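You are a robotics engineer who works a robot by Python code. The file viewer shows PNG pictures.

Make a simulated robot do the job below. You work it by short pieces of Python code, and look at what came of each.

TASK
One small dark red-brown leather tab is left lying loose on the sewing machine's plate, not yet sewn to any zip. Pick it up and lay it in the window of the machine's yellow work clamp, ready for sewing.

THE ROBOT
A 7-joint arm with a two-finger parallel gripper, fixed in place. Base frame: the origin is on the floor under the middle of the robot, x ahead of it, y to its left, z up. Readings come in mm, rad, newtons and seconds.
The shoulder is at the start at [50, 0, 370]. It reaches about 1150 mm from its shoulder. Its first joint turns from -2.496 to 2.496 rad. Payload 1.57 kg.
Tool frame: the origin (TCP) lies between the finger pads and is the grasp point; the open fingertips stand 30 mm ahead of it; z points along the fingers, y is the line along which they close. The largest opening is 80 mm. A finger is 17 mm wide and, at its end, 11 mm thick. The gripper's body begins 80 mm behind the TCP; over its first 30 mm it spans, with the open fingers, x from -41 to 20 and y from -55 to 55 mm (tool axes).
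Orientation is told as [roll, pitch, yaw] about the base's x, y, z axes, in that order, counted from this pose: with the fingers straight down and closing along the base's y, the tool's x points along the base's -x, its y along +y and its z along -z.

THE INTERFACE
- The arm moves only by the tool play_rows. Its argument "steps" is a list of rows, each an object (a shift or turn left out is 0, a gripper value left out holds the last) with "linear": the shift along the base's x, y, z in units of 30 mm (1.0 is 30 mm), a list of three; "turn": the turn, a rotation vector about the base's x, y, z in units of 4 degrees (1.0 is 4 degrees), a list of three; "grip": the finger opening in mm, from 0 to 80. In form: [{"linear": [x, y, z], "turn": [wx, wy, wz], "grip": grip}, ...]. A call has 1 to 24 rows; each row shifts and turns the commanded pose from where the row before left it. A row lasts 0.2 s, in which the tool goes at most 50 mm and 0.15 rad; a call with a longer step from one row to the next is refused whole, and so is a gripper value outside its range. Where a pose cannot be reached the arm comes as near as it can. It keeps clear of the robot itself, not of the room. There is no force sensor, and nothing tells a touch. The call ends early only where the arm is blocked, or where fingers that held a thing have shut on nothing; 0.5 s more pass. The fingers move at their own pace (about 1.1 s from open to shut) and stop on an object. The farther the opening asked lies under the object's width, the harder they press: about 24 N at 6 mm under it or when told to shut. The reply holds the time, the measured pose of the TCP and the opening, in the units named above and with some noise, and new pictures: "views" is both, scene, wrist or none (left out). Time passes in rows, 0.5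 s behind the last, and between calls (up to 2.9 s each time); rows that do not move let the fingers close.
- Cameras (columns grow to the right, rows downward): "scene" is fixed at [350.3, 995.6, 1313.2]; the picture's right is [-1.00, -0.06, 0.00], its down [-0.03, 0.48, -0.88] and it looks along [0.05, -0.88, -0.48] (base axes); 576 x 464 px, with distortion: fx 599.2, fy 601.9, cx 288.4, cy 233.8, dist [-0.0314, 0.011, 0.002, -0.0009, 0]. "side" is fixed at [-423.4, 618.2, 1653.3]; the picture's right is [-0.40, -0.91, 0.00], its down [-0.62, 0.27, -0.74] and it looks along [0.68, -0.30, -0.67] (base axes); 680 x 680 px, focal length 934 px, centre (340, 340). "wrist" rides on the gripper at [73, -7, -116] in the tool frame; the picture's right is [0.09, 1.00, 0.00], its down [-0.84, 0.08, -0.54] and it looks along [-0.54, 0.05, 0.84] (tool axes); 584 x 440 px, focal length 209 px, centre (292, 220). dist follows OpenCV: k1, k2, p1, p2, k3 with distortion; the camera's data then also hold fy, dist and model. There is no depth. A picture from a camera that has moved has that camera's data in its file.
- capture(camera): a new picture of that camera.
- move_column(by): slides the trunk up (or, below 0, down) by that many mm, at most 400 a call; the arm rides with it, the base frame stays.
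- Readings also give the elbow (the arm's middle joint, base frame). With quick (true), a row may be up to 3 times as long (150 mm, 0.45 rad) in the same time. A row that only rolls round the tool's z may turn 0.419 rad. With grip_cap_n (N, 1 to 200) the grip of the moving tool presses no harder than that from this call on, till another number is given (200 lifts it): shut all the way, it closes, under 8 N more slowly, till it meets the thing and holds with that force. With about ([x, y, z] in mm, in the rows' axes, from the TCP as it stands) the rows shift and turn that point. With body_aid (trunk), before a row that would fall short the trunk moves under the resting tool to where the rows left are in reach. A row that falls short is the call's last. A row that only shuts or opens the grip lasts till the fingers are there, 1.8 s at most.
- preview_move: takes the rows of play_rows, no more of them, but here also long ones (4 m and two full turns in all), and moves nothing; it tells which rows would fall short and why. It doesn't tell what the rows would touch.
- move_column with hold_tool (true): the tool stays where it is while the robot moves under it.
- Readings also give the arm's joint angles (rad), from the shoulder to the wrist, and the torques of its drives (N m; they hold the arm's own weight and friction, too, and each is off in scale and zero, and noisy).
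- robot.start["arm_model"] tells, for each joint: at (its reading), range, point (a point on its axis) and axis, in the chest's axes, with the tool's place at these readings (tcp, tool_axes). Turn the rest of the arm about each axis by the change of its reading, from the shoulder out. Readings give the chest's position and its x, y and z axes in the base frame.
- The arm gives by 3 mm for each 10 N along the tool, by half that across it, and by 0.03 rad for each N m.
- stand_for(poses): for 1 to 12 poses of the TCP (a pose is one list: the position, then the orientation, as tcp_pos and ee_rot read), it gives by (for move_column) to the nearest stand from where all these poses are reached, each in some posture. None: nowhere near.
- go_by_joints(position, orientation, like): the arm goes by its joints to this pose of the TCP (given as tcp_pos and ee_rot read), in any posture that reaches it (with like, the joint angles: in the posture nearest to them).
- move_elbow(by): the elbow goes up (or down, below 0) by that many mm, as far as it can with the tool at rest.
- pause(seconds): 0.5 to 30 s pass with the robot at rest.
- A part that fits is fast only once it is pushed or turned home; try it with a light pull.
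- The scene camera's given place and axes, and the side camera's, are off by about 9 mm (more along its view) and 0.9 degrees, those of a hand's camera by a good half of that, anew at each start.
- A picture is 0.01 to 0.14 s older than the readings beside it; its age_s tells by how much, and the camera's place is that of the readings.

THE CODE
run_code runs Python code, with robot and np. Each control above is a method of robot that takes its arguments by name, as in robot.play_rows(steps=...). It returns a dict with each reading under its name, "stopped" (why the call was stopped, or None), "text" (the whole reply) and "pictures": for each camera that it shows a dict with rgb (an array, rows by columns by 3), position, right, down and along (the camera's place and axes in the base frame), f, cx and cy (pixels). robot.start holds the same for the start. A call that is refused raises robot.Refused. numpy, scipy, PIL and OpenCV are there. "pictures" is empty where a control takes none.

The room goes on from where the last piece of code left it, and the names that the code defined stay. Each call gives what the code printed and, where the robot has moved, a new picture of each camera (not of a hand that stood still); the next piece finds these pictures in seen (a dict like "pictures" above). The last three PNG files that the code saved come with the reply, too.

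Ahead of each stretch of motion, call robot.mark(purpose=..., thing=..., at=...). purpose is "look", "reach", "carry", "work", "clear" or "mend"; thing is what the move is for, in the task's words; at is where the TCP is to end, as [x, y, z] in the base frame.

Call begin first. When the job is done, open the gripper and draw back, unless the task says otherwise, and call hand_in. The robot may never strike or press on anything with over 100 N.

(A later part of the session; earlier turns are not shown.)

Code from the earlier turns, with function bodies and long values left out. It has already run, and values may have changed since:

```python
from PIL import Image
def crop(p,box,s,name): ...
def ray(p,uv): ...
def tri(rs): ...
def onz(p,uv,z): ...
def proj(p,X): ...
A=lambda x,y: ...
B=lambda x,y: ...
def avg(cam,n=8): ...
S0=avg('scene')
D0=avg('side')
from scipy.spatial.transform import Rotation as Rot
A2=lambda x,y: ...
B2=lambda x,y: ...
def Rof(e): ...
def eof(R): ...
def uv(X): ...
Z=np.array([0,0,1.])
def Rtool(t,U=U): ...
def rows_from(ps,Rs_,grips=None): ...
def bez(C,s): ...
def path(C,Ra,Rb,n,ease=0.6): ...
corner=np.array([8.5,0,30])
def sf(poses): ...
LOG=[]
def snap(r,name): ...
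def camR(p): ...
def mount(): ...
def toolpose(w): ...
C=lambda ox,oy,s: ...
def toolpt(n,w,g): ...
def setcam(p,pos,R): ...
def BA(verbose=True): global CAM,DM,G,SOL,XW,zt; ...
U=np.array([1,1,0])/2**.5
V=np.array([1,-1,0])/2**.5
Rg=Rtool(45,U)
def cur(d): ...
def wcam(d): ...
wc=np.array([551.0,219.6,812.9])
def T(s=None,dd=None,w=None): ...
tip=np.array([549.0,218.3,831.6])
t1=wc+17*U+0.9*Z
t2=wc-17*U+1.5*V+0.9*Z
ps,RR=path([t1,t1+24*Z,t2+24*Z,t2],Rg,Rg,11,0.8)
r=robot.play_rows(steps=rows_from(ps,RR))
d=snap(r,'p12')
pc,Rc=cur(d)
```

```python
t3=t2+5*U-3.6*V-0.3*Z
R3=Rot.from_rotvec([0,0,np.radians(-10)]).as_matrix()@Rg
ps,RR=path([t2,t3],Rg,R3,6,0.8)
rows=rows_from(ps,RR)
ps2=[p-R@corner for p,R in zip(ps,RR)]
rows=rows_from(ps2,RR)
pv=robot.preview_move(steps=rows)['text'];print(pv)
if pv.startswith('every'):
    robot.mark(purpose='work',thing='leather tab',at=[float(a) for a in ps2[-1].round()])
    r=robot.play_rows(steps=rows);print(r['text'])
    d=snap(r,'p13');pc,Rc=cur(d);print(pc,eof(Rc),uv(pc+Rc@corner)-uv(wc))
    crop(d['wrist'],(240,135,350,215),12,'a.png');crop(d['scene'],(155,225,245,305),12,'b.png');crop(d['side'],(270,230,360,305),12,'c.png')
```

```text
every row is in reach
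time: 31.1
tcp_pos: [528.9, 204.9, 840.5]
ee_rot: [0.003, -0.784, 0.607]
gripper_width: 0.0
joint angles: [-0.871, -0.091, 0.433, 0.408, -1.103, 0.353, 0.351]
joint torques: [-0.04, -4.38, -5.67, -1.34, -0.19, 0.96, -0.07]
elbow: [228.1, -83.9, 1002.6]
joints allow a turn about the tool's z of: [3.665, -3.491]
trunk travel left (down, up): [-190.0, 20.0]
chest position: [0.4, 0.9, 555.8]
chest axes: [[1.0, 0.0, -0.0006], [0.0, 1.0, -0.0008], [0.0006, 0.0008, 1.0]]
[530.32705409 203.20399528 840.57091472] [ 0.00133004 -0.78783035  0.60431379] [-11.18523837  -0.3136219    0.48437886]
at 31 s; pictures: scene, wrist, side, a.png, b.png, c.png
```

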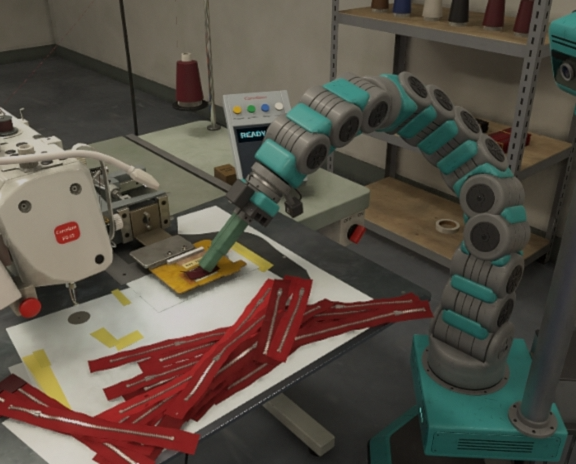

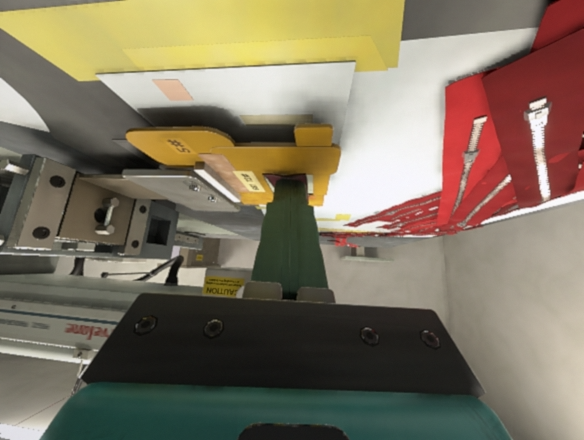

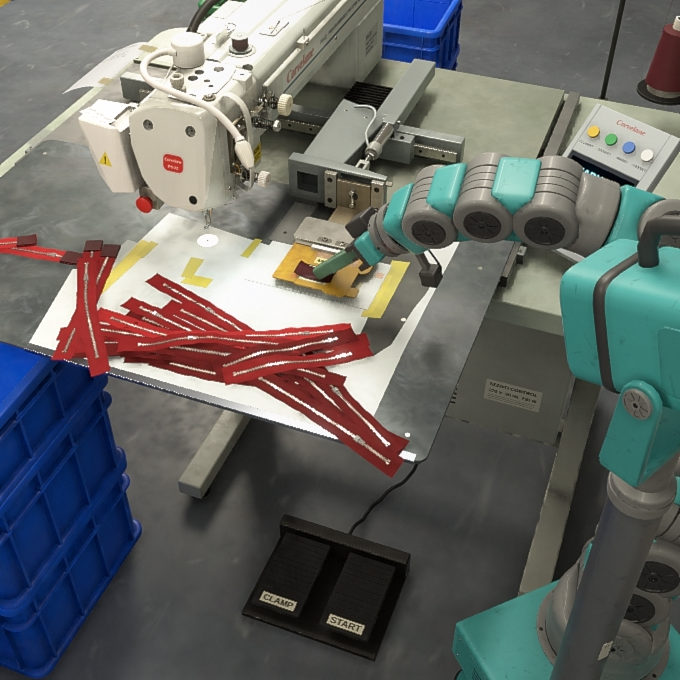

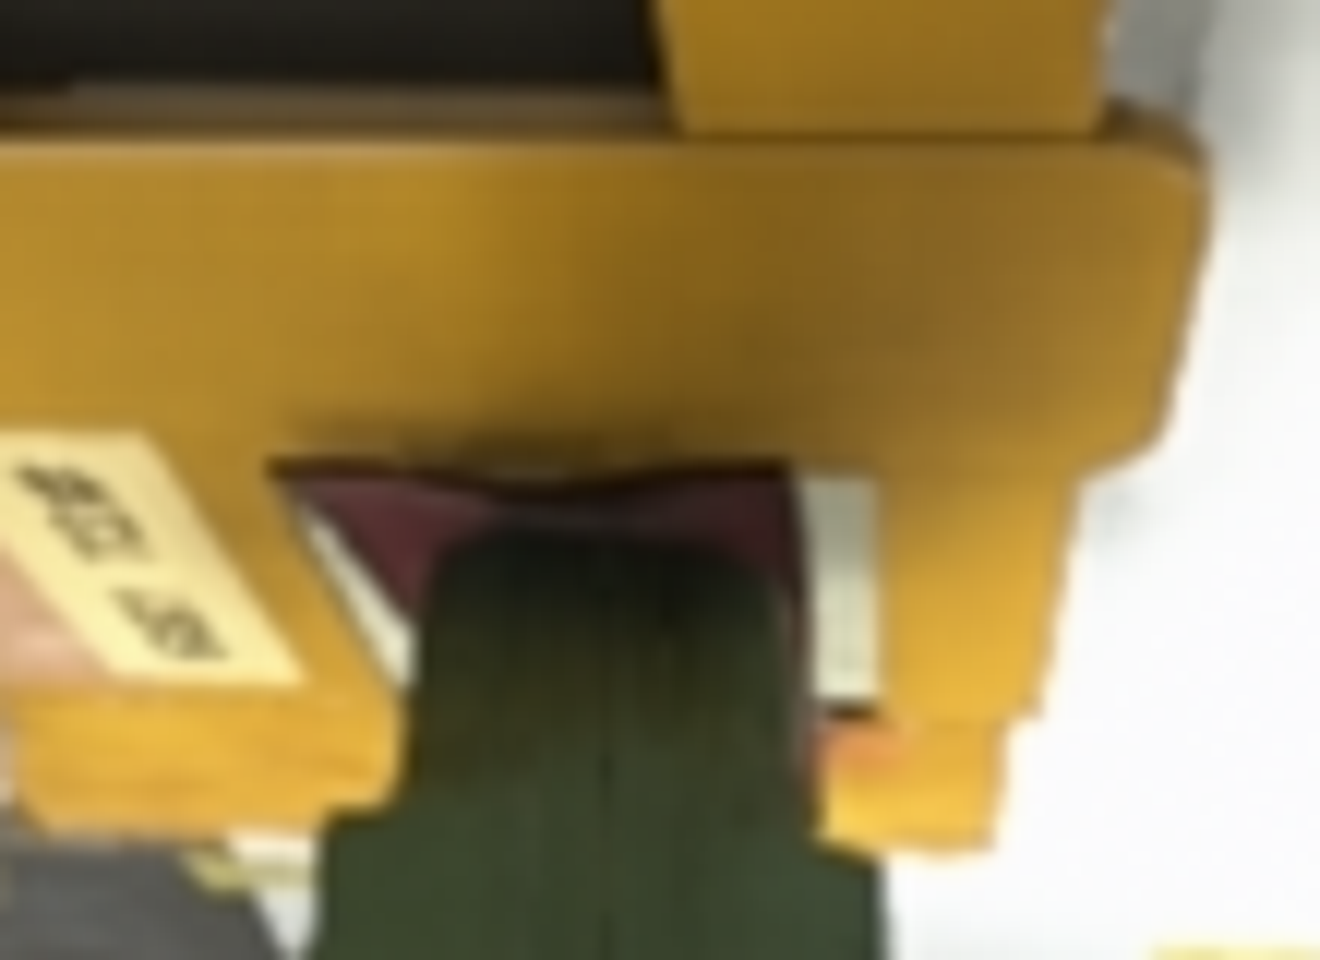

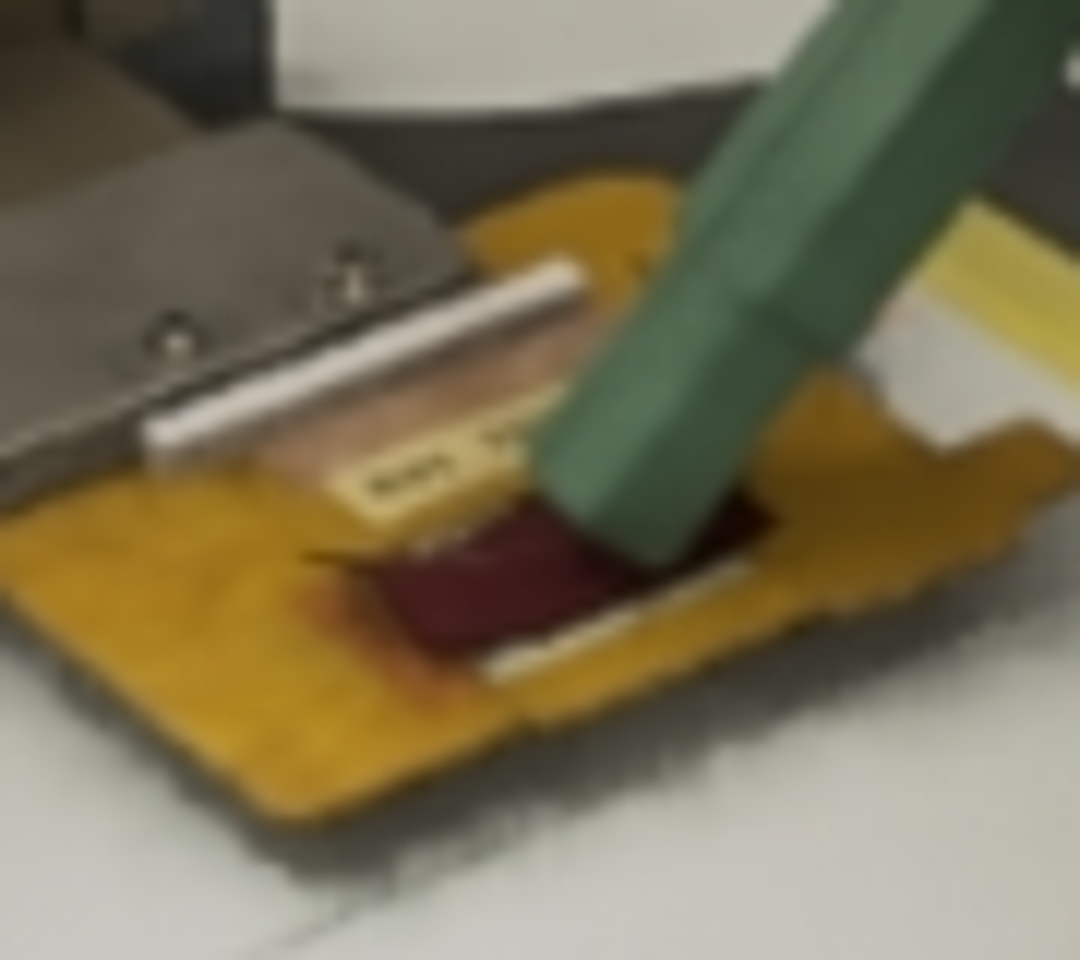

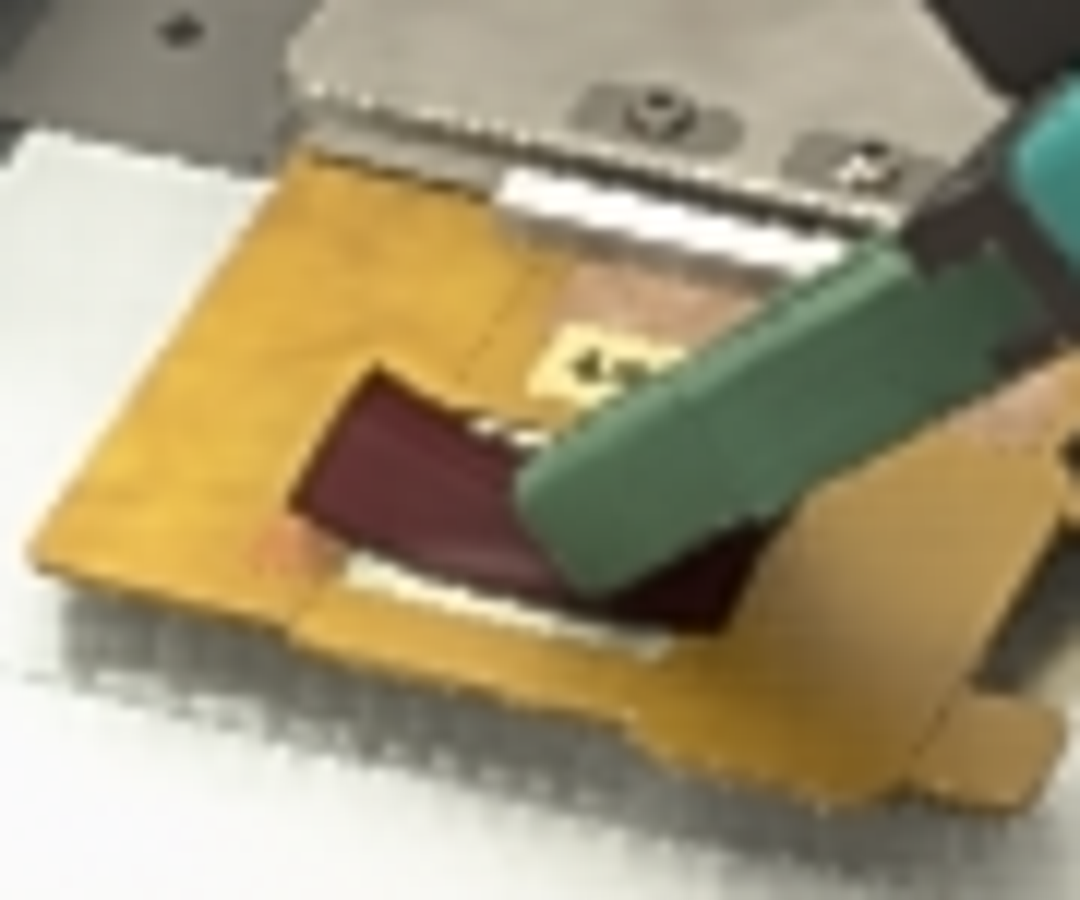

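```python
ps=[t3+z*Z+u*U+v*V for z,u,v in ((0,0,0),(1.5,0,0),(4,0,0),(8,0,0),(14,0,0),(24,-1,0),(38,-6,-3),(55,-16,-9),(71,-29,-17),(83,-41,-24),(90,-48,-29),(92,-50,-30))]
rows=rows_from(ps,[R3]*len(ps),[None]*6+[80]*6)
pv=robot.preview_move(steps=rows)['text'];print(pv)
if pv.startswith('every'):
    robot.mark(purpose='clear',thing='leather tab',at=[float(a) for a in (ps[-1]-R3@corner).round()])
    r=robot.play_rows(steps=rows);print(r['text'])
    d=snap(r,'p14')
    crop(d['wrist'],(180,70,290,150),12,'a.png');crop(d['scene'],(155,225,245,305),12,'b.png');crop(d['side'],(270,230,360,305),12,'c.png')
```

```text
every row is in reach
time: 33.7
tcp_pos: [471.2, 190.2, 933.0]
ee_rot: [-0.001, -0.785, 0.612]
gripper_width: 79.5
joint angles: [-1.077, -0.129, 0.335, 0.36, -0.979, 0.44, 0.337]
joint torques: [0.47, -3.79, -6.41, -6.0, -0.51, -0.77, -0.03]
elbow: [183.7, -101.7, 1042.2]
joints allow a turn about the tool's z of: [3.491, -3.665]
trunk travel left (down, up): [-190.0, 20.0]
chest position: [0.3, 0.8, 555.5]
chest axes: [[1.0, 0.0, -0.0004], [0.0, 1.0, -0.0007], [0.0004, 0.0007, 1.0]]
at 34 s; pictures: scene, wrist, side, a.png, b.png, c.png
```

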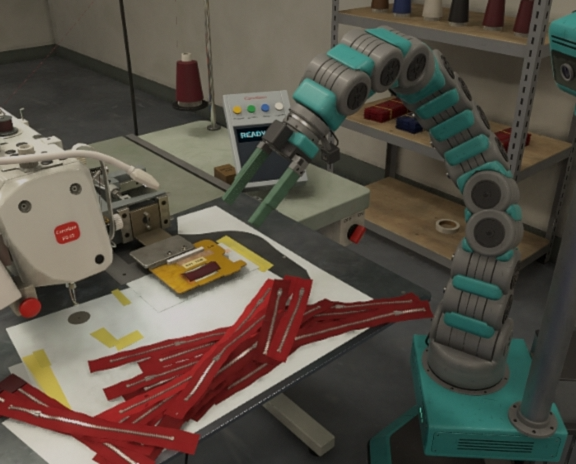

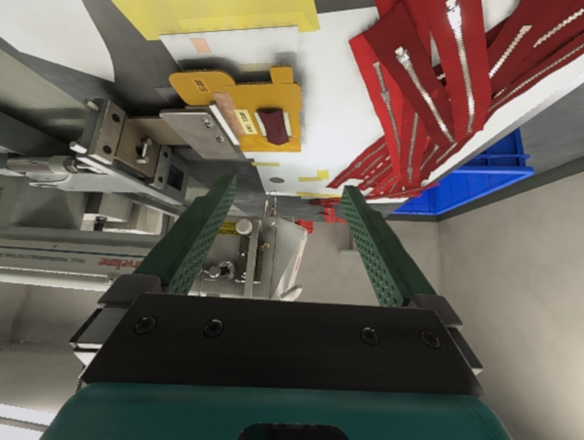

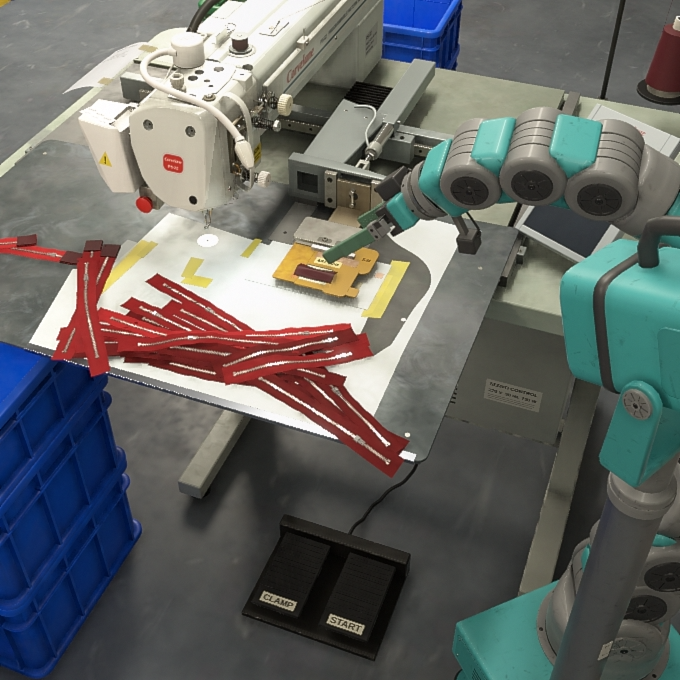

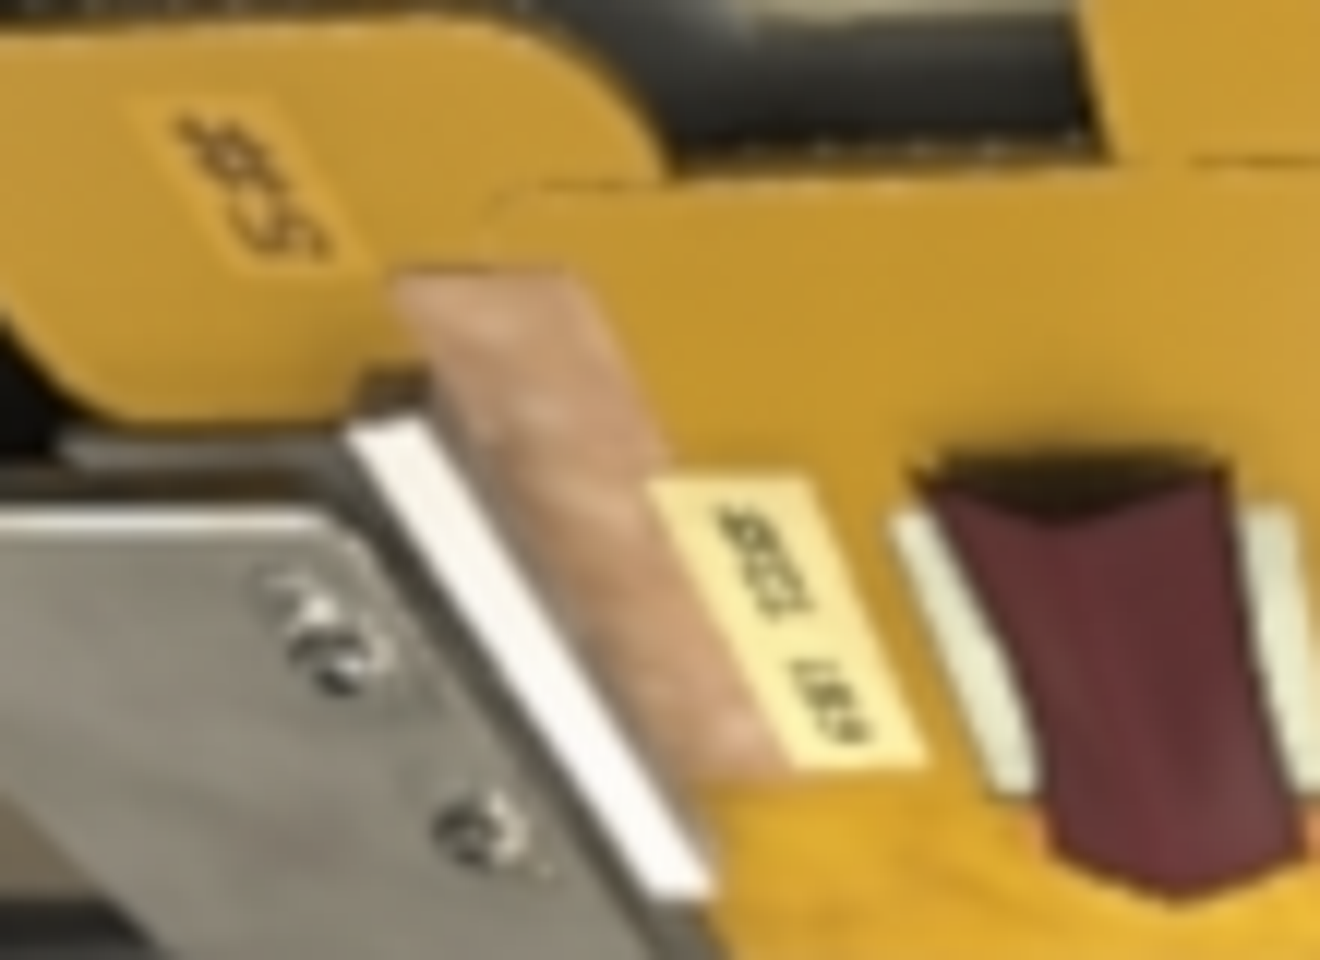

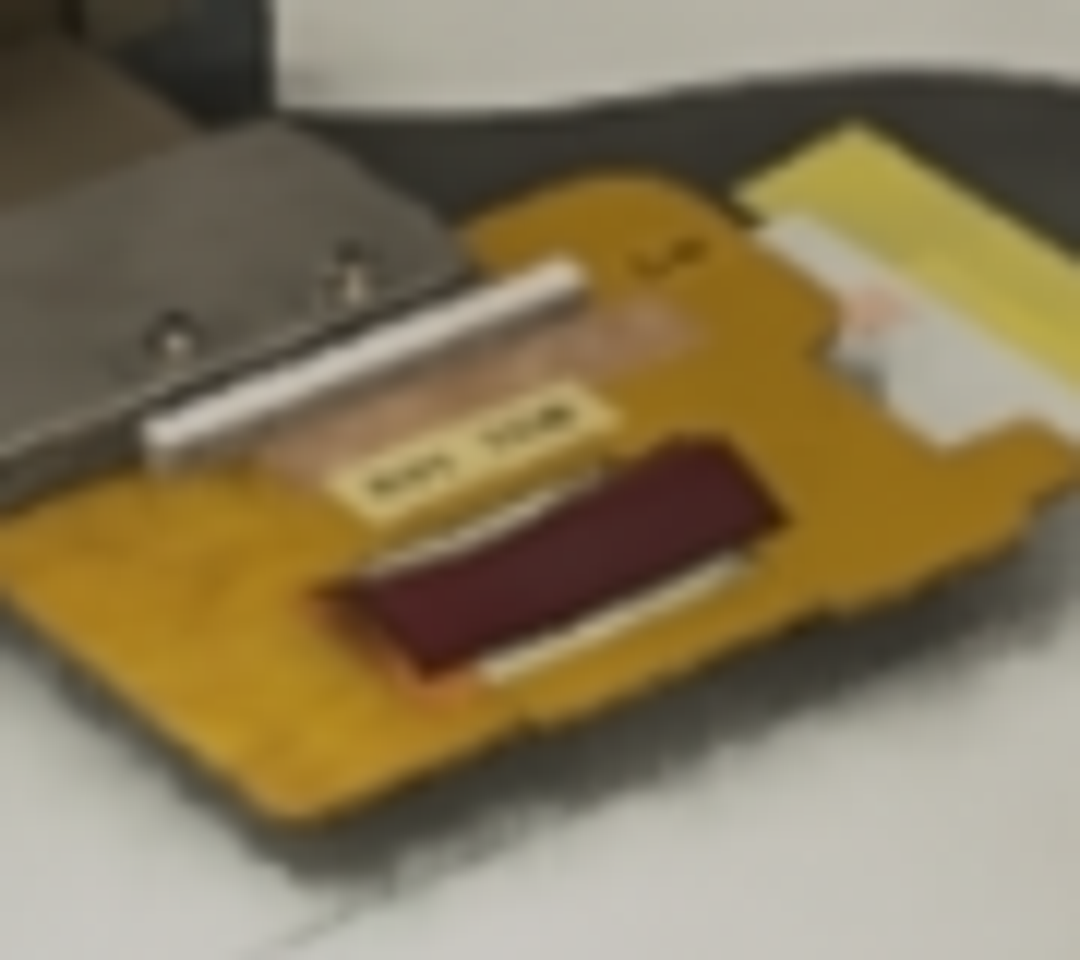

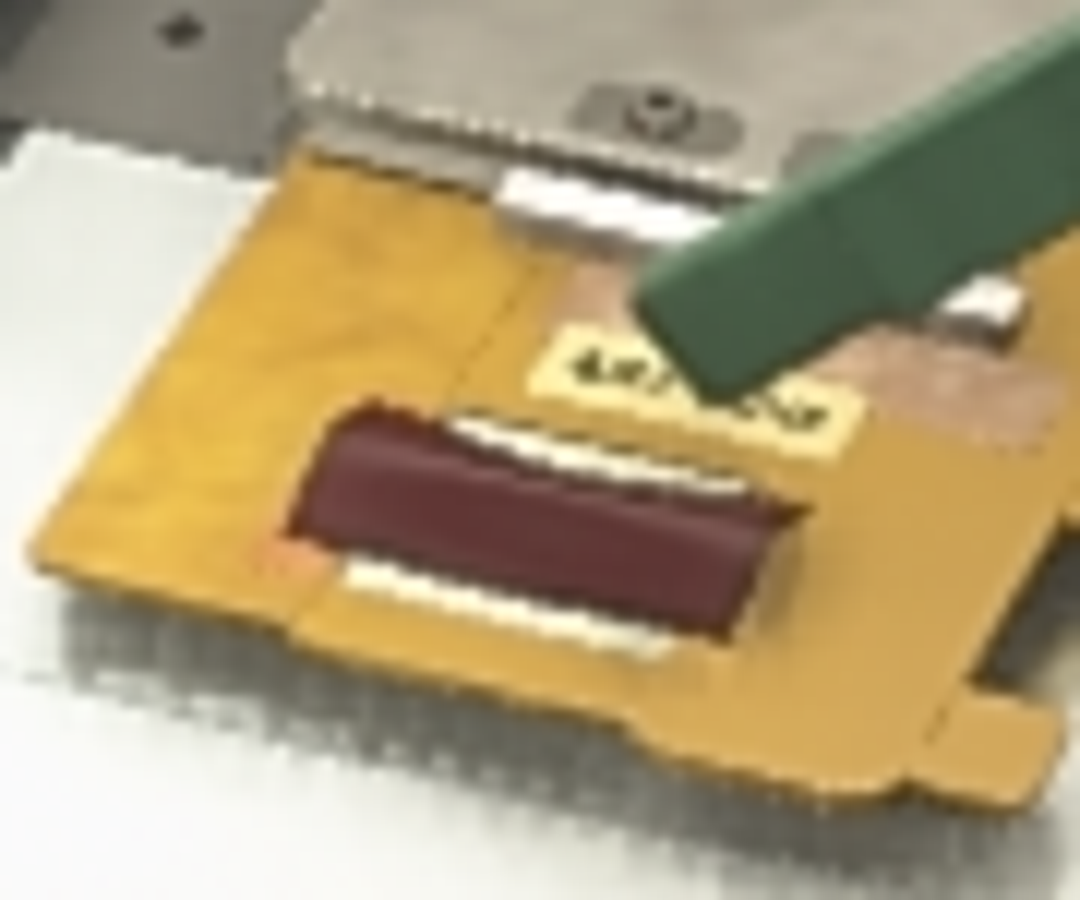

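```python
cw_=wcam(LOG[-1]);c=C(180.5,70.5,12)
Q=[T((792,520),(730,643),(1230,463)),T((425,682),(283,538),(1310,853)),T(None,(812,512),(905,470)),T((310,594),(372,400),(1047,850))]
for q in Q: print(q)
print('centre',np.mean([q[0] for q in Q],0))
print('ridge',T((725,437),(762,540),(1060,525)),T(None,(325,440),(1178,905)))
S9=avg('scene');D9=avg('side')
Image.fromarray(np.hstack([D0['rgb'][:480,:480],D9['rgb'][:480,:480]])).resize((1440,720)).save('a.png')
Image.fromarray(np.clip(np.abs(S9['rgb'].astype(int)-S0['rgb'])*3,0,255).astype(np.uint8)).save('b.png')
```

```text
(array([-28.3, -14. ,   2.4]), [np.float64(0.1), np.float64(0.5), np.float64(0.3)])
(array([ 29.1, -13.8,   1.7]), [np.float64(0.1), np.float64(0.5), np.float64(0.5)])
(array([-27.8,  14. ,   1.7]), [np.float64(0.7), np.float64(0.7)])
(array([29.1, 14.5,  1.6]), [np.float64(0.4), np.float64(0.3), np.float64(0.5)])
centre [0.525 0.175 1.85 ]
ridge (array([-27.7,  -0.1,   8.1]), [np.float64(1.0), np.float64(1.1), np.float64(0.3)]) (array([29.4, -0.2,  7.1]), [np.float64(1.0), np.float64(1.0)])
at 34 s; pictures: a.png, b.png
```

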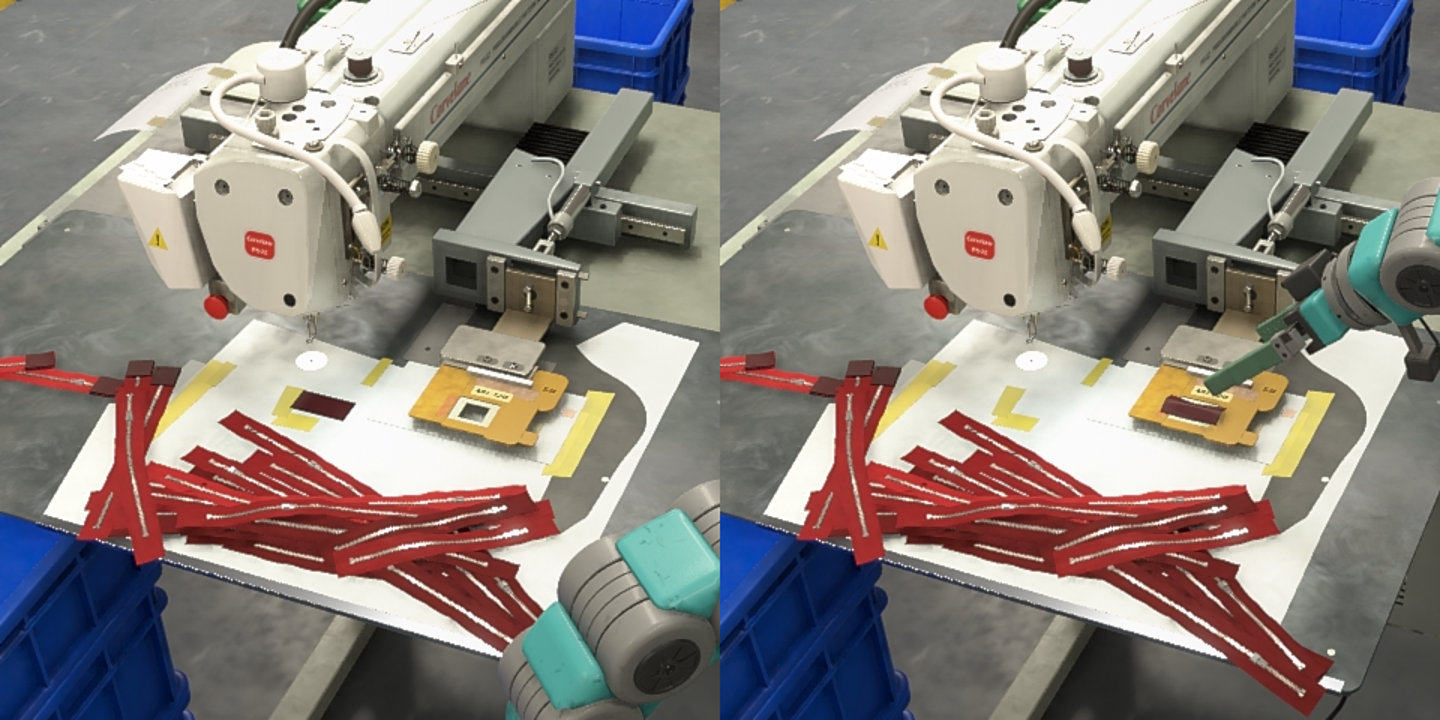

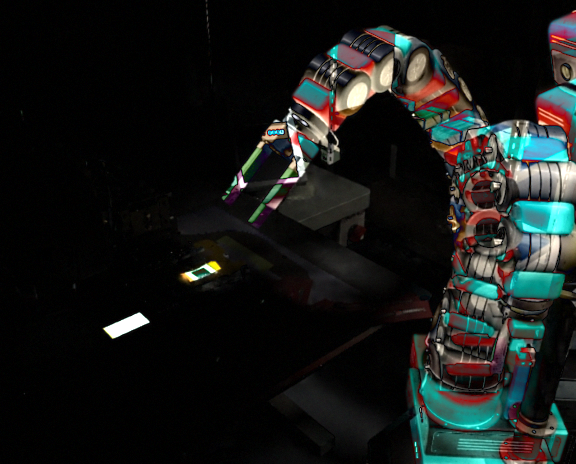

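Request:
hand_in()

```text
Handed in.
```

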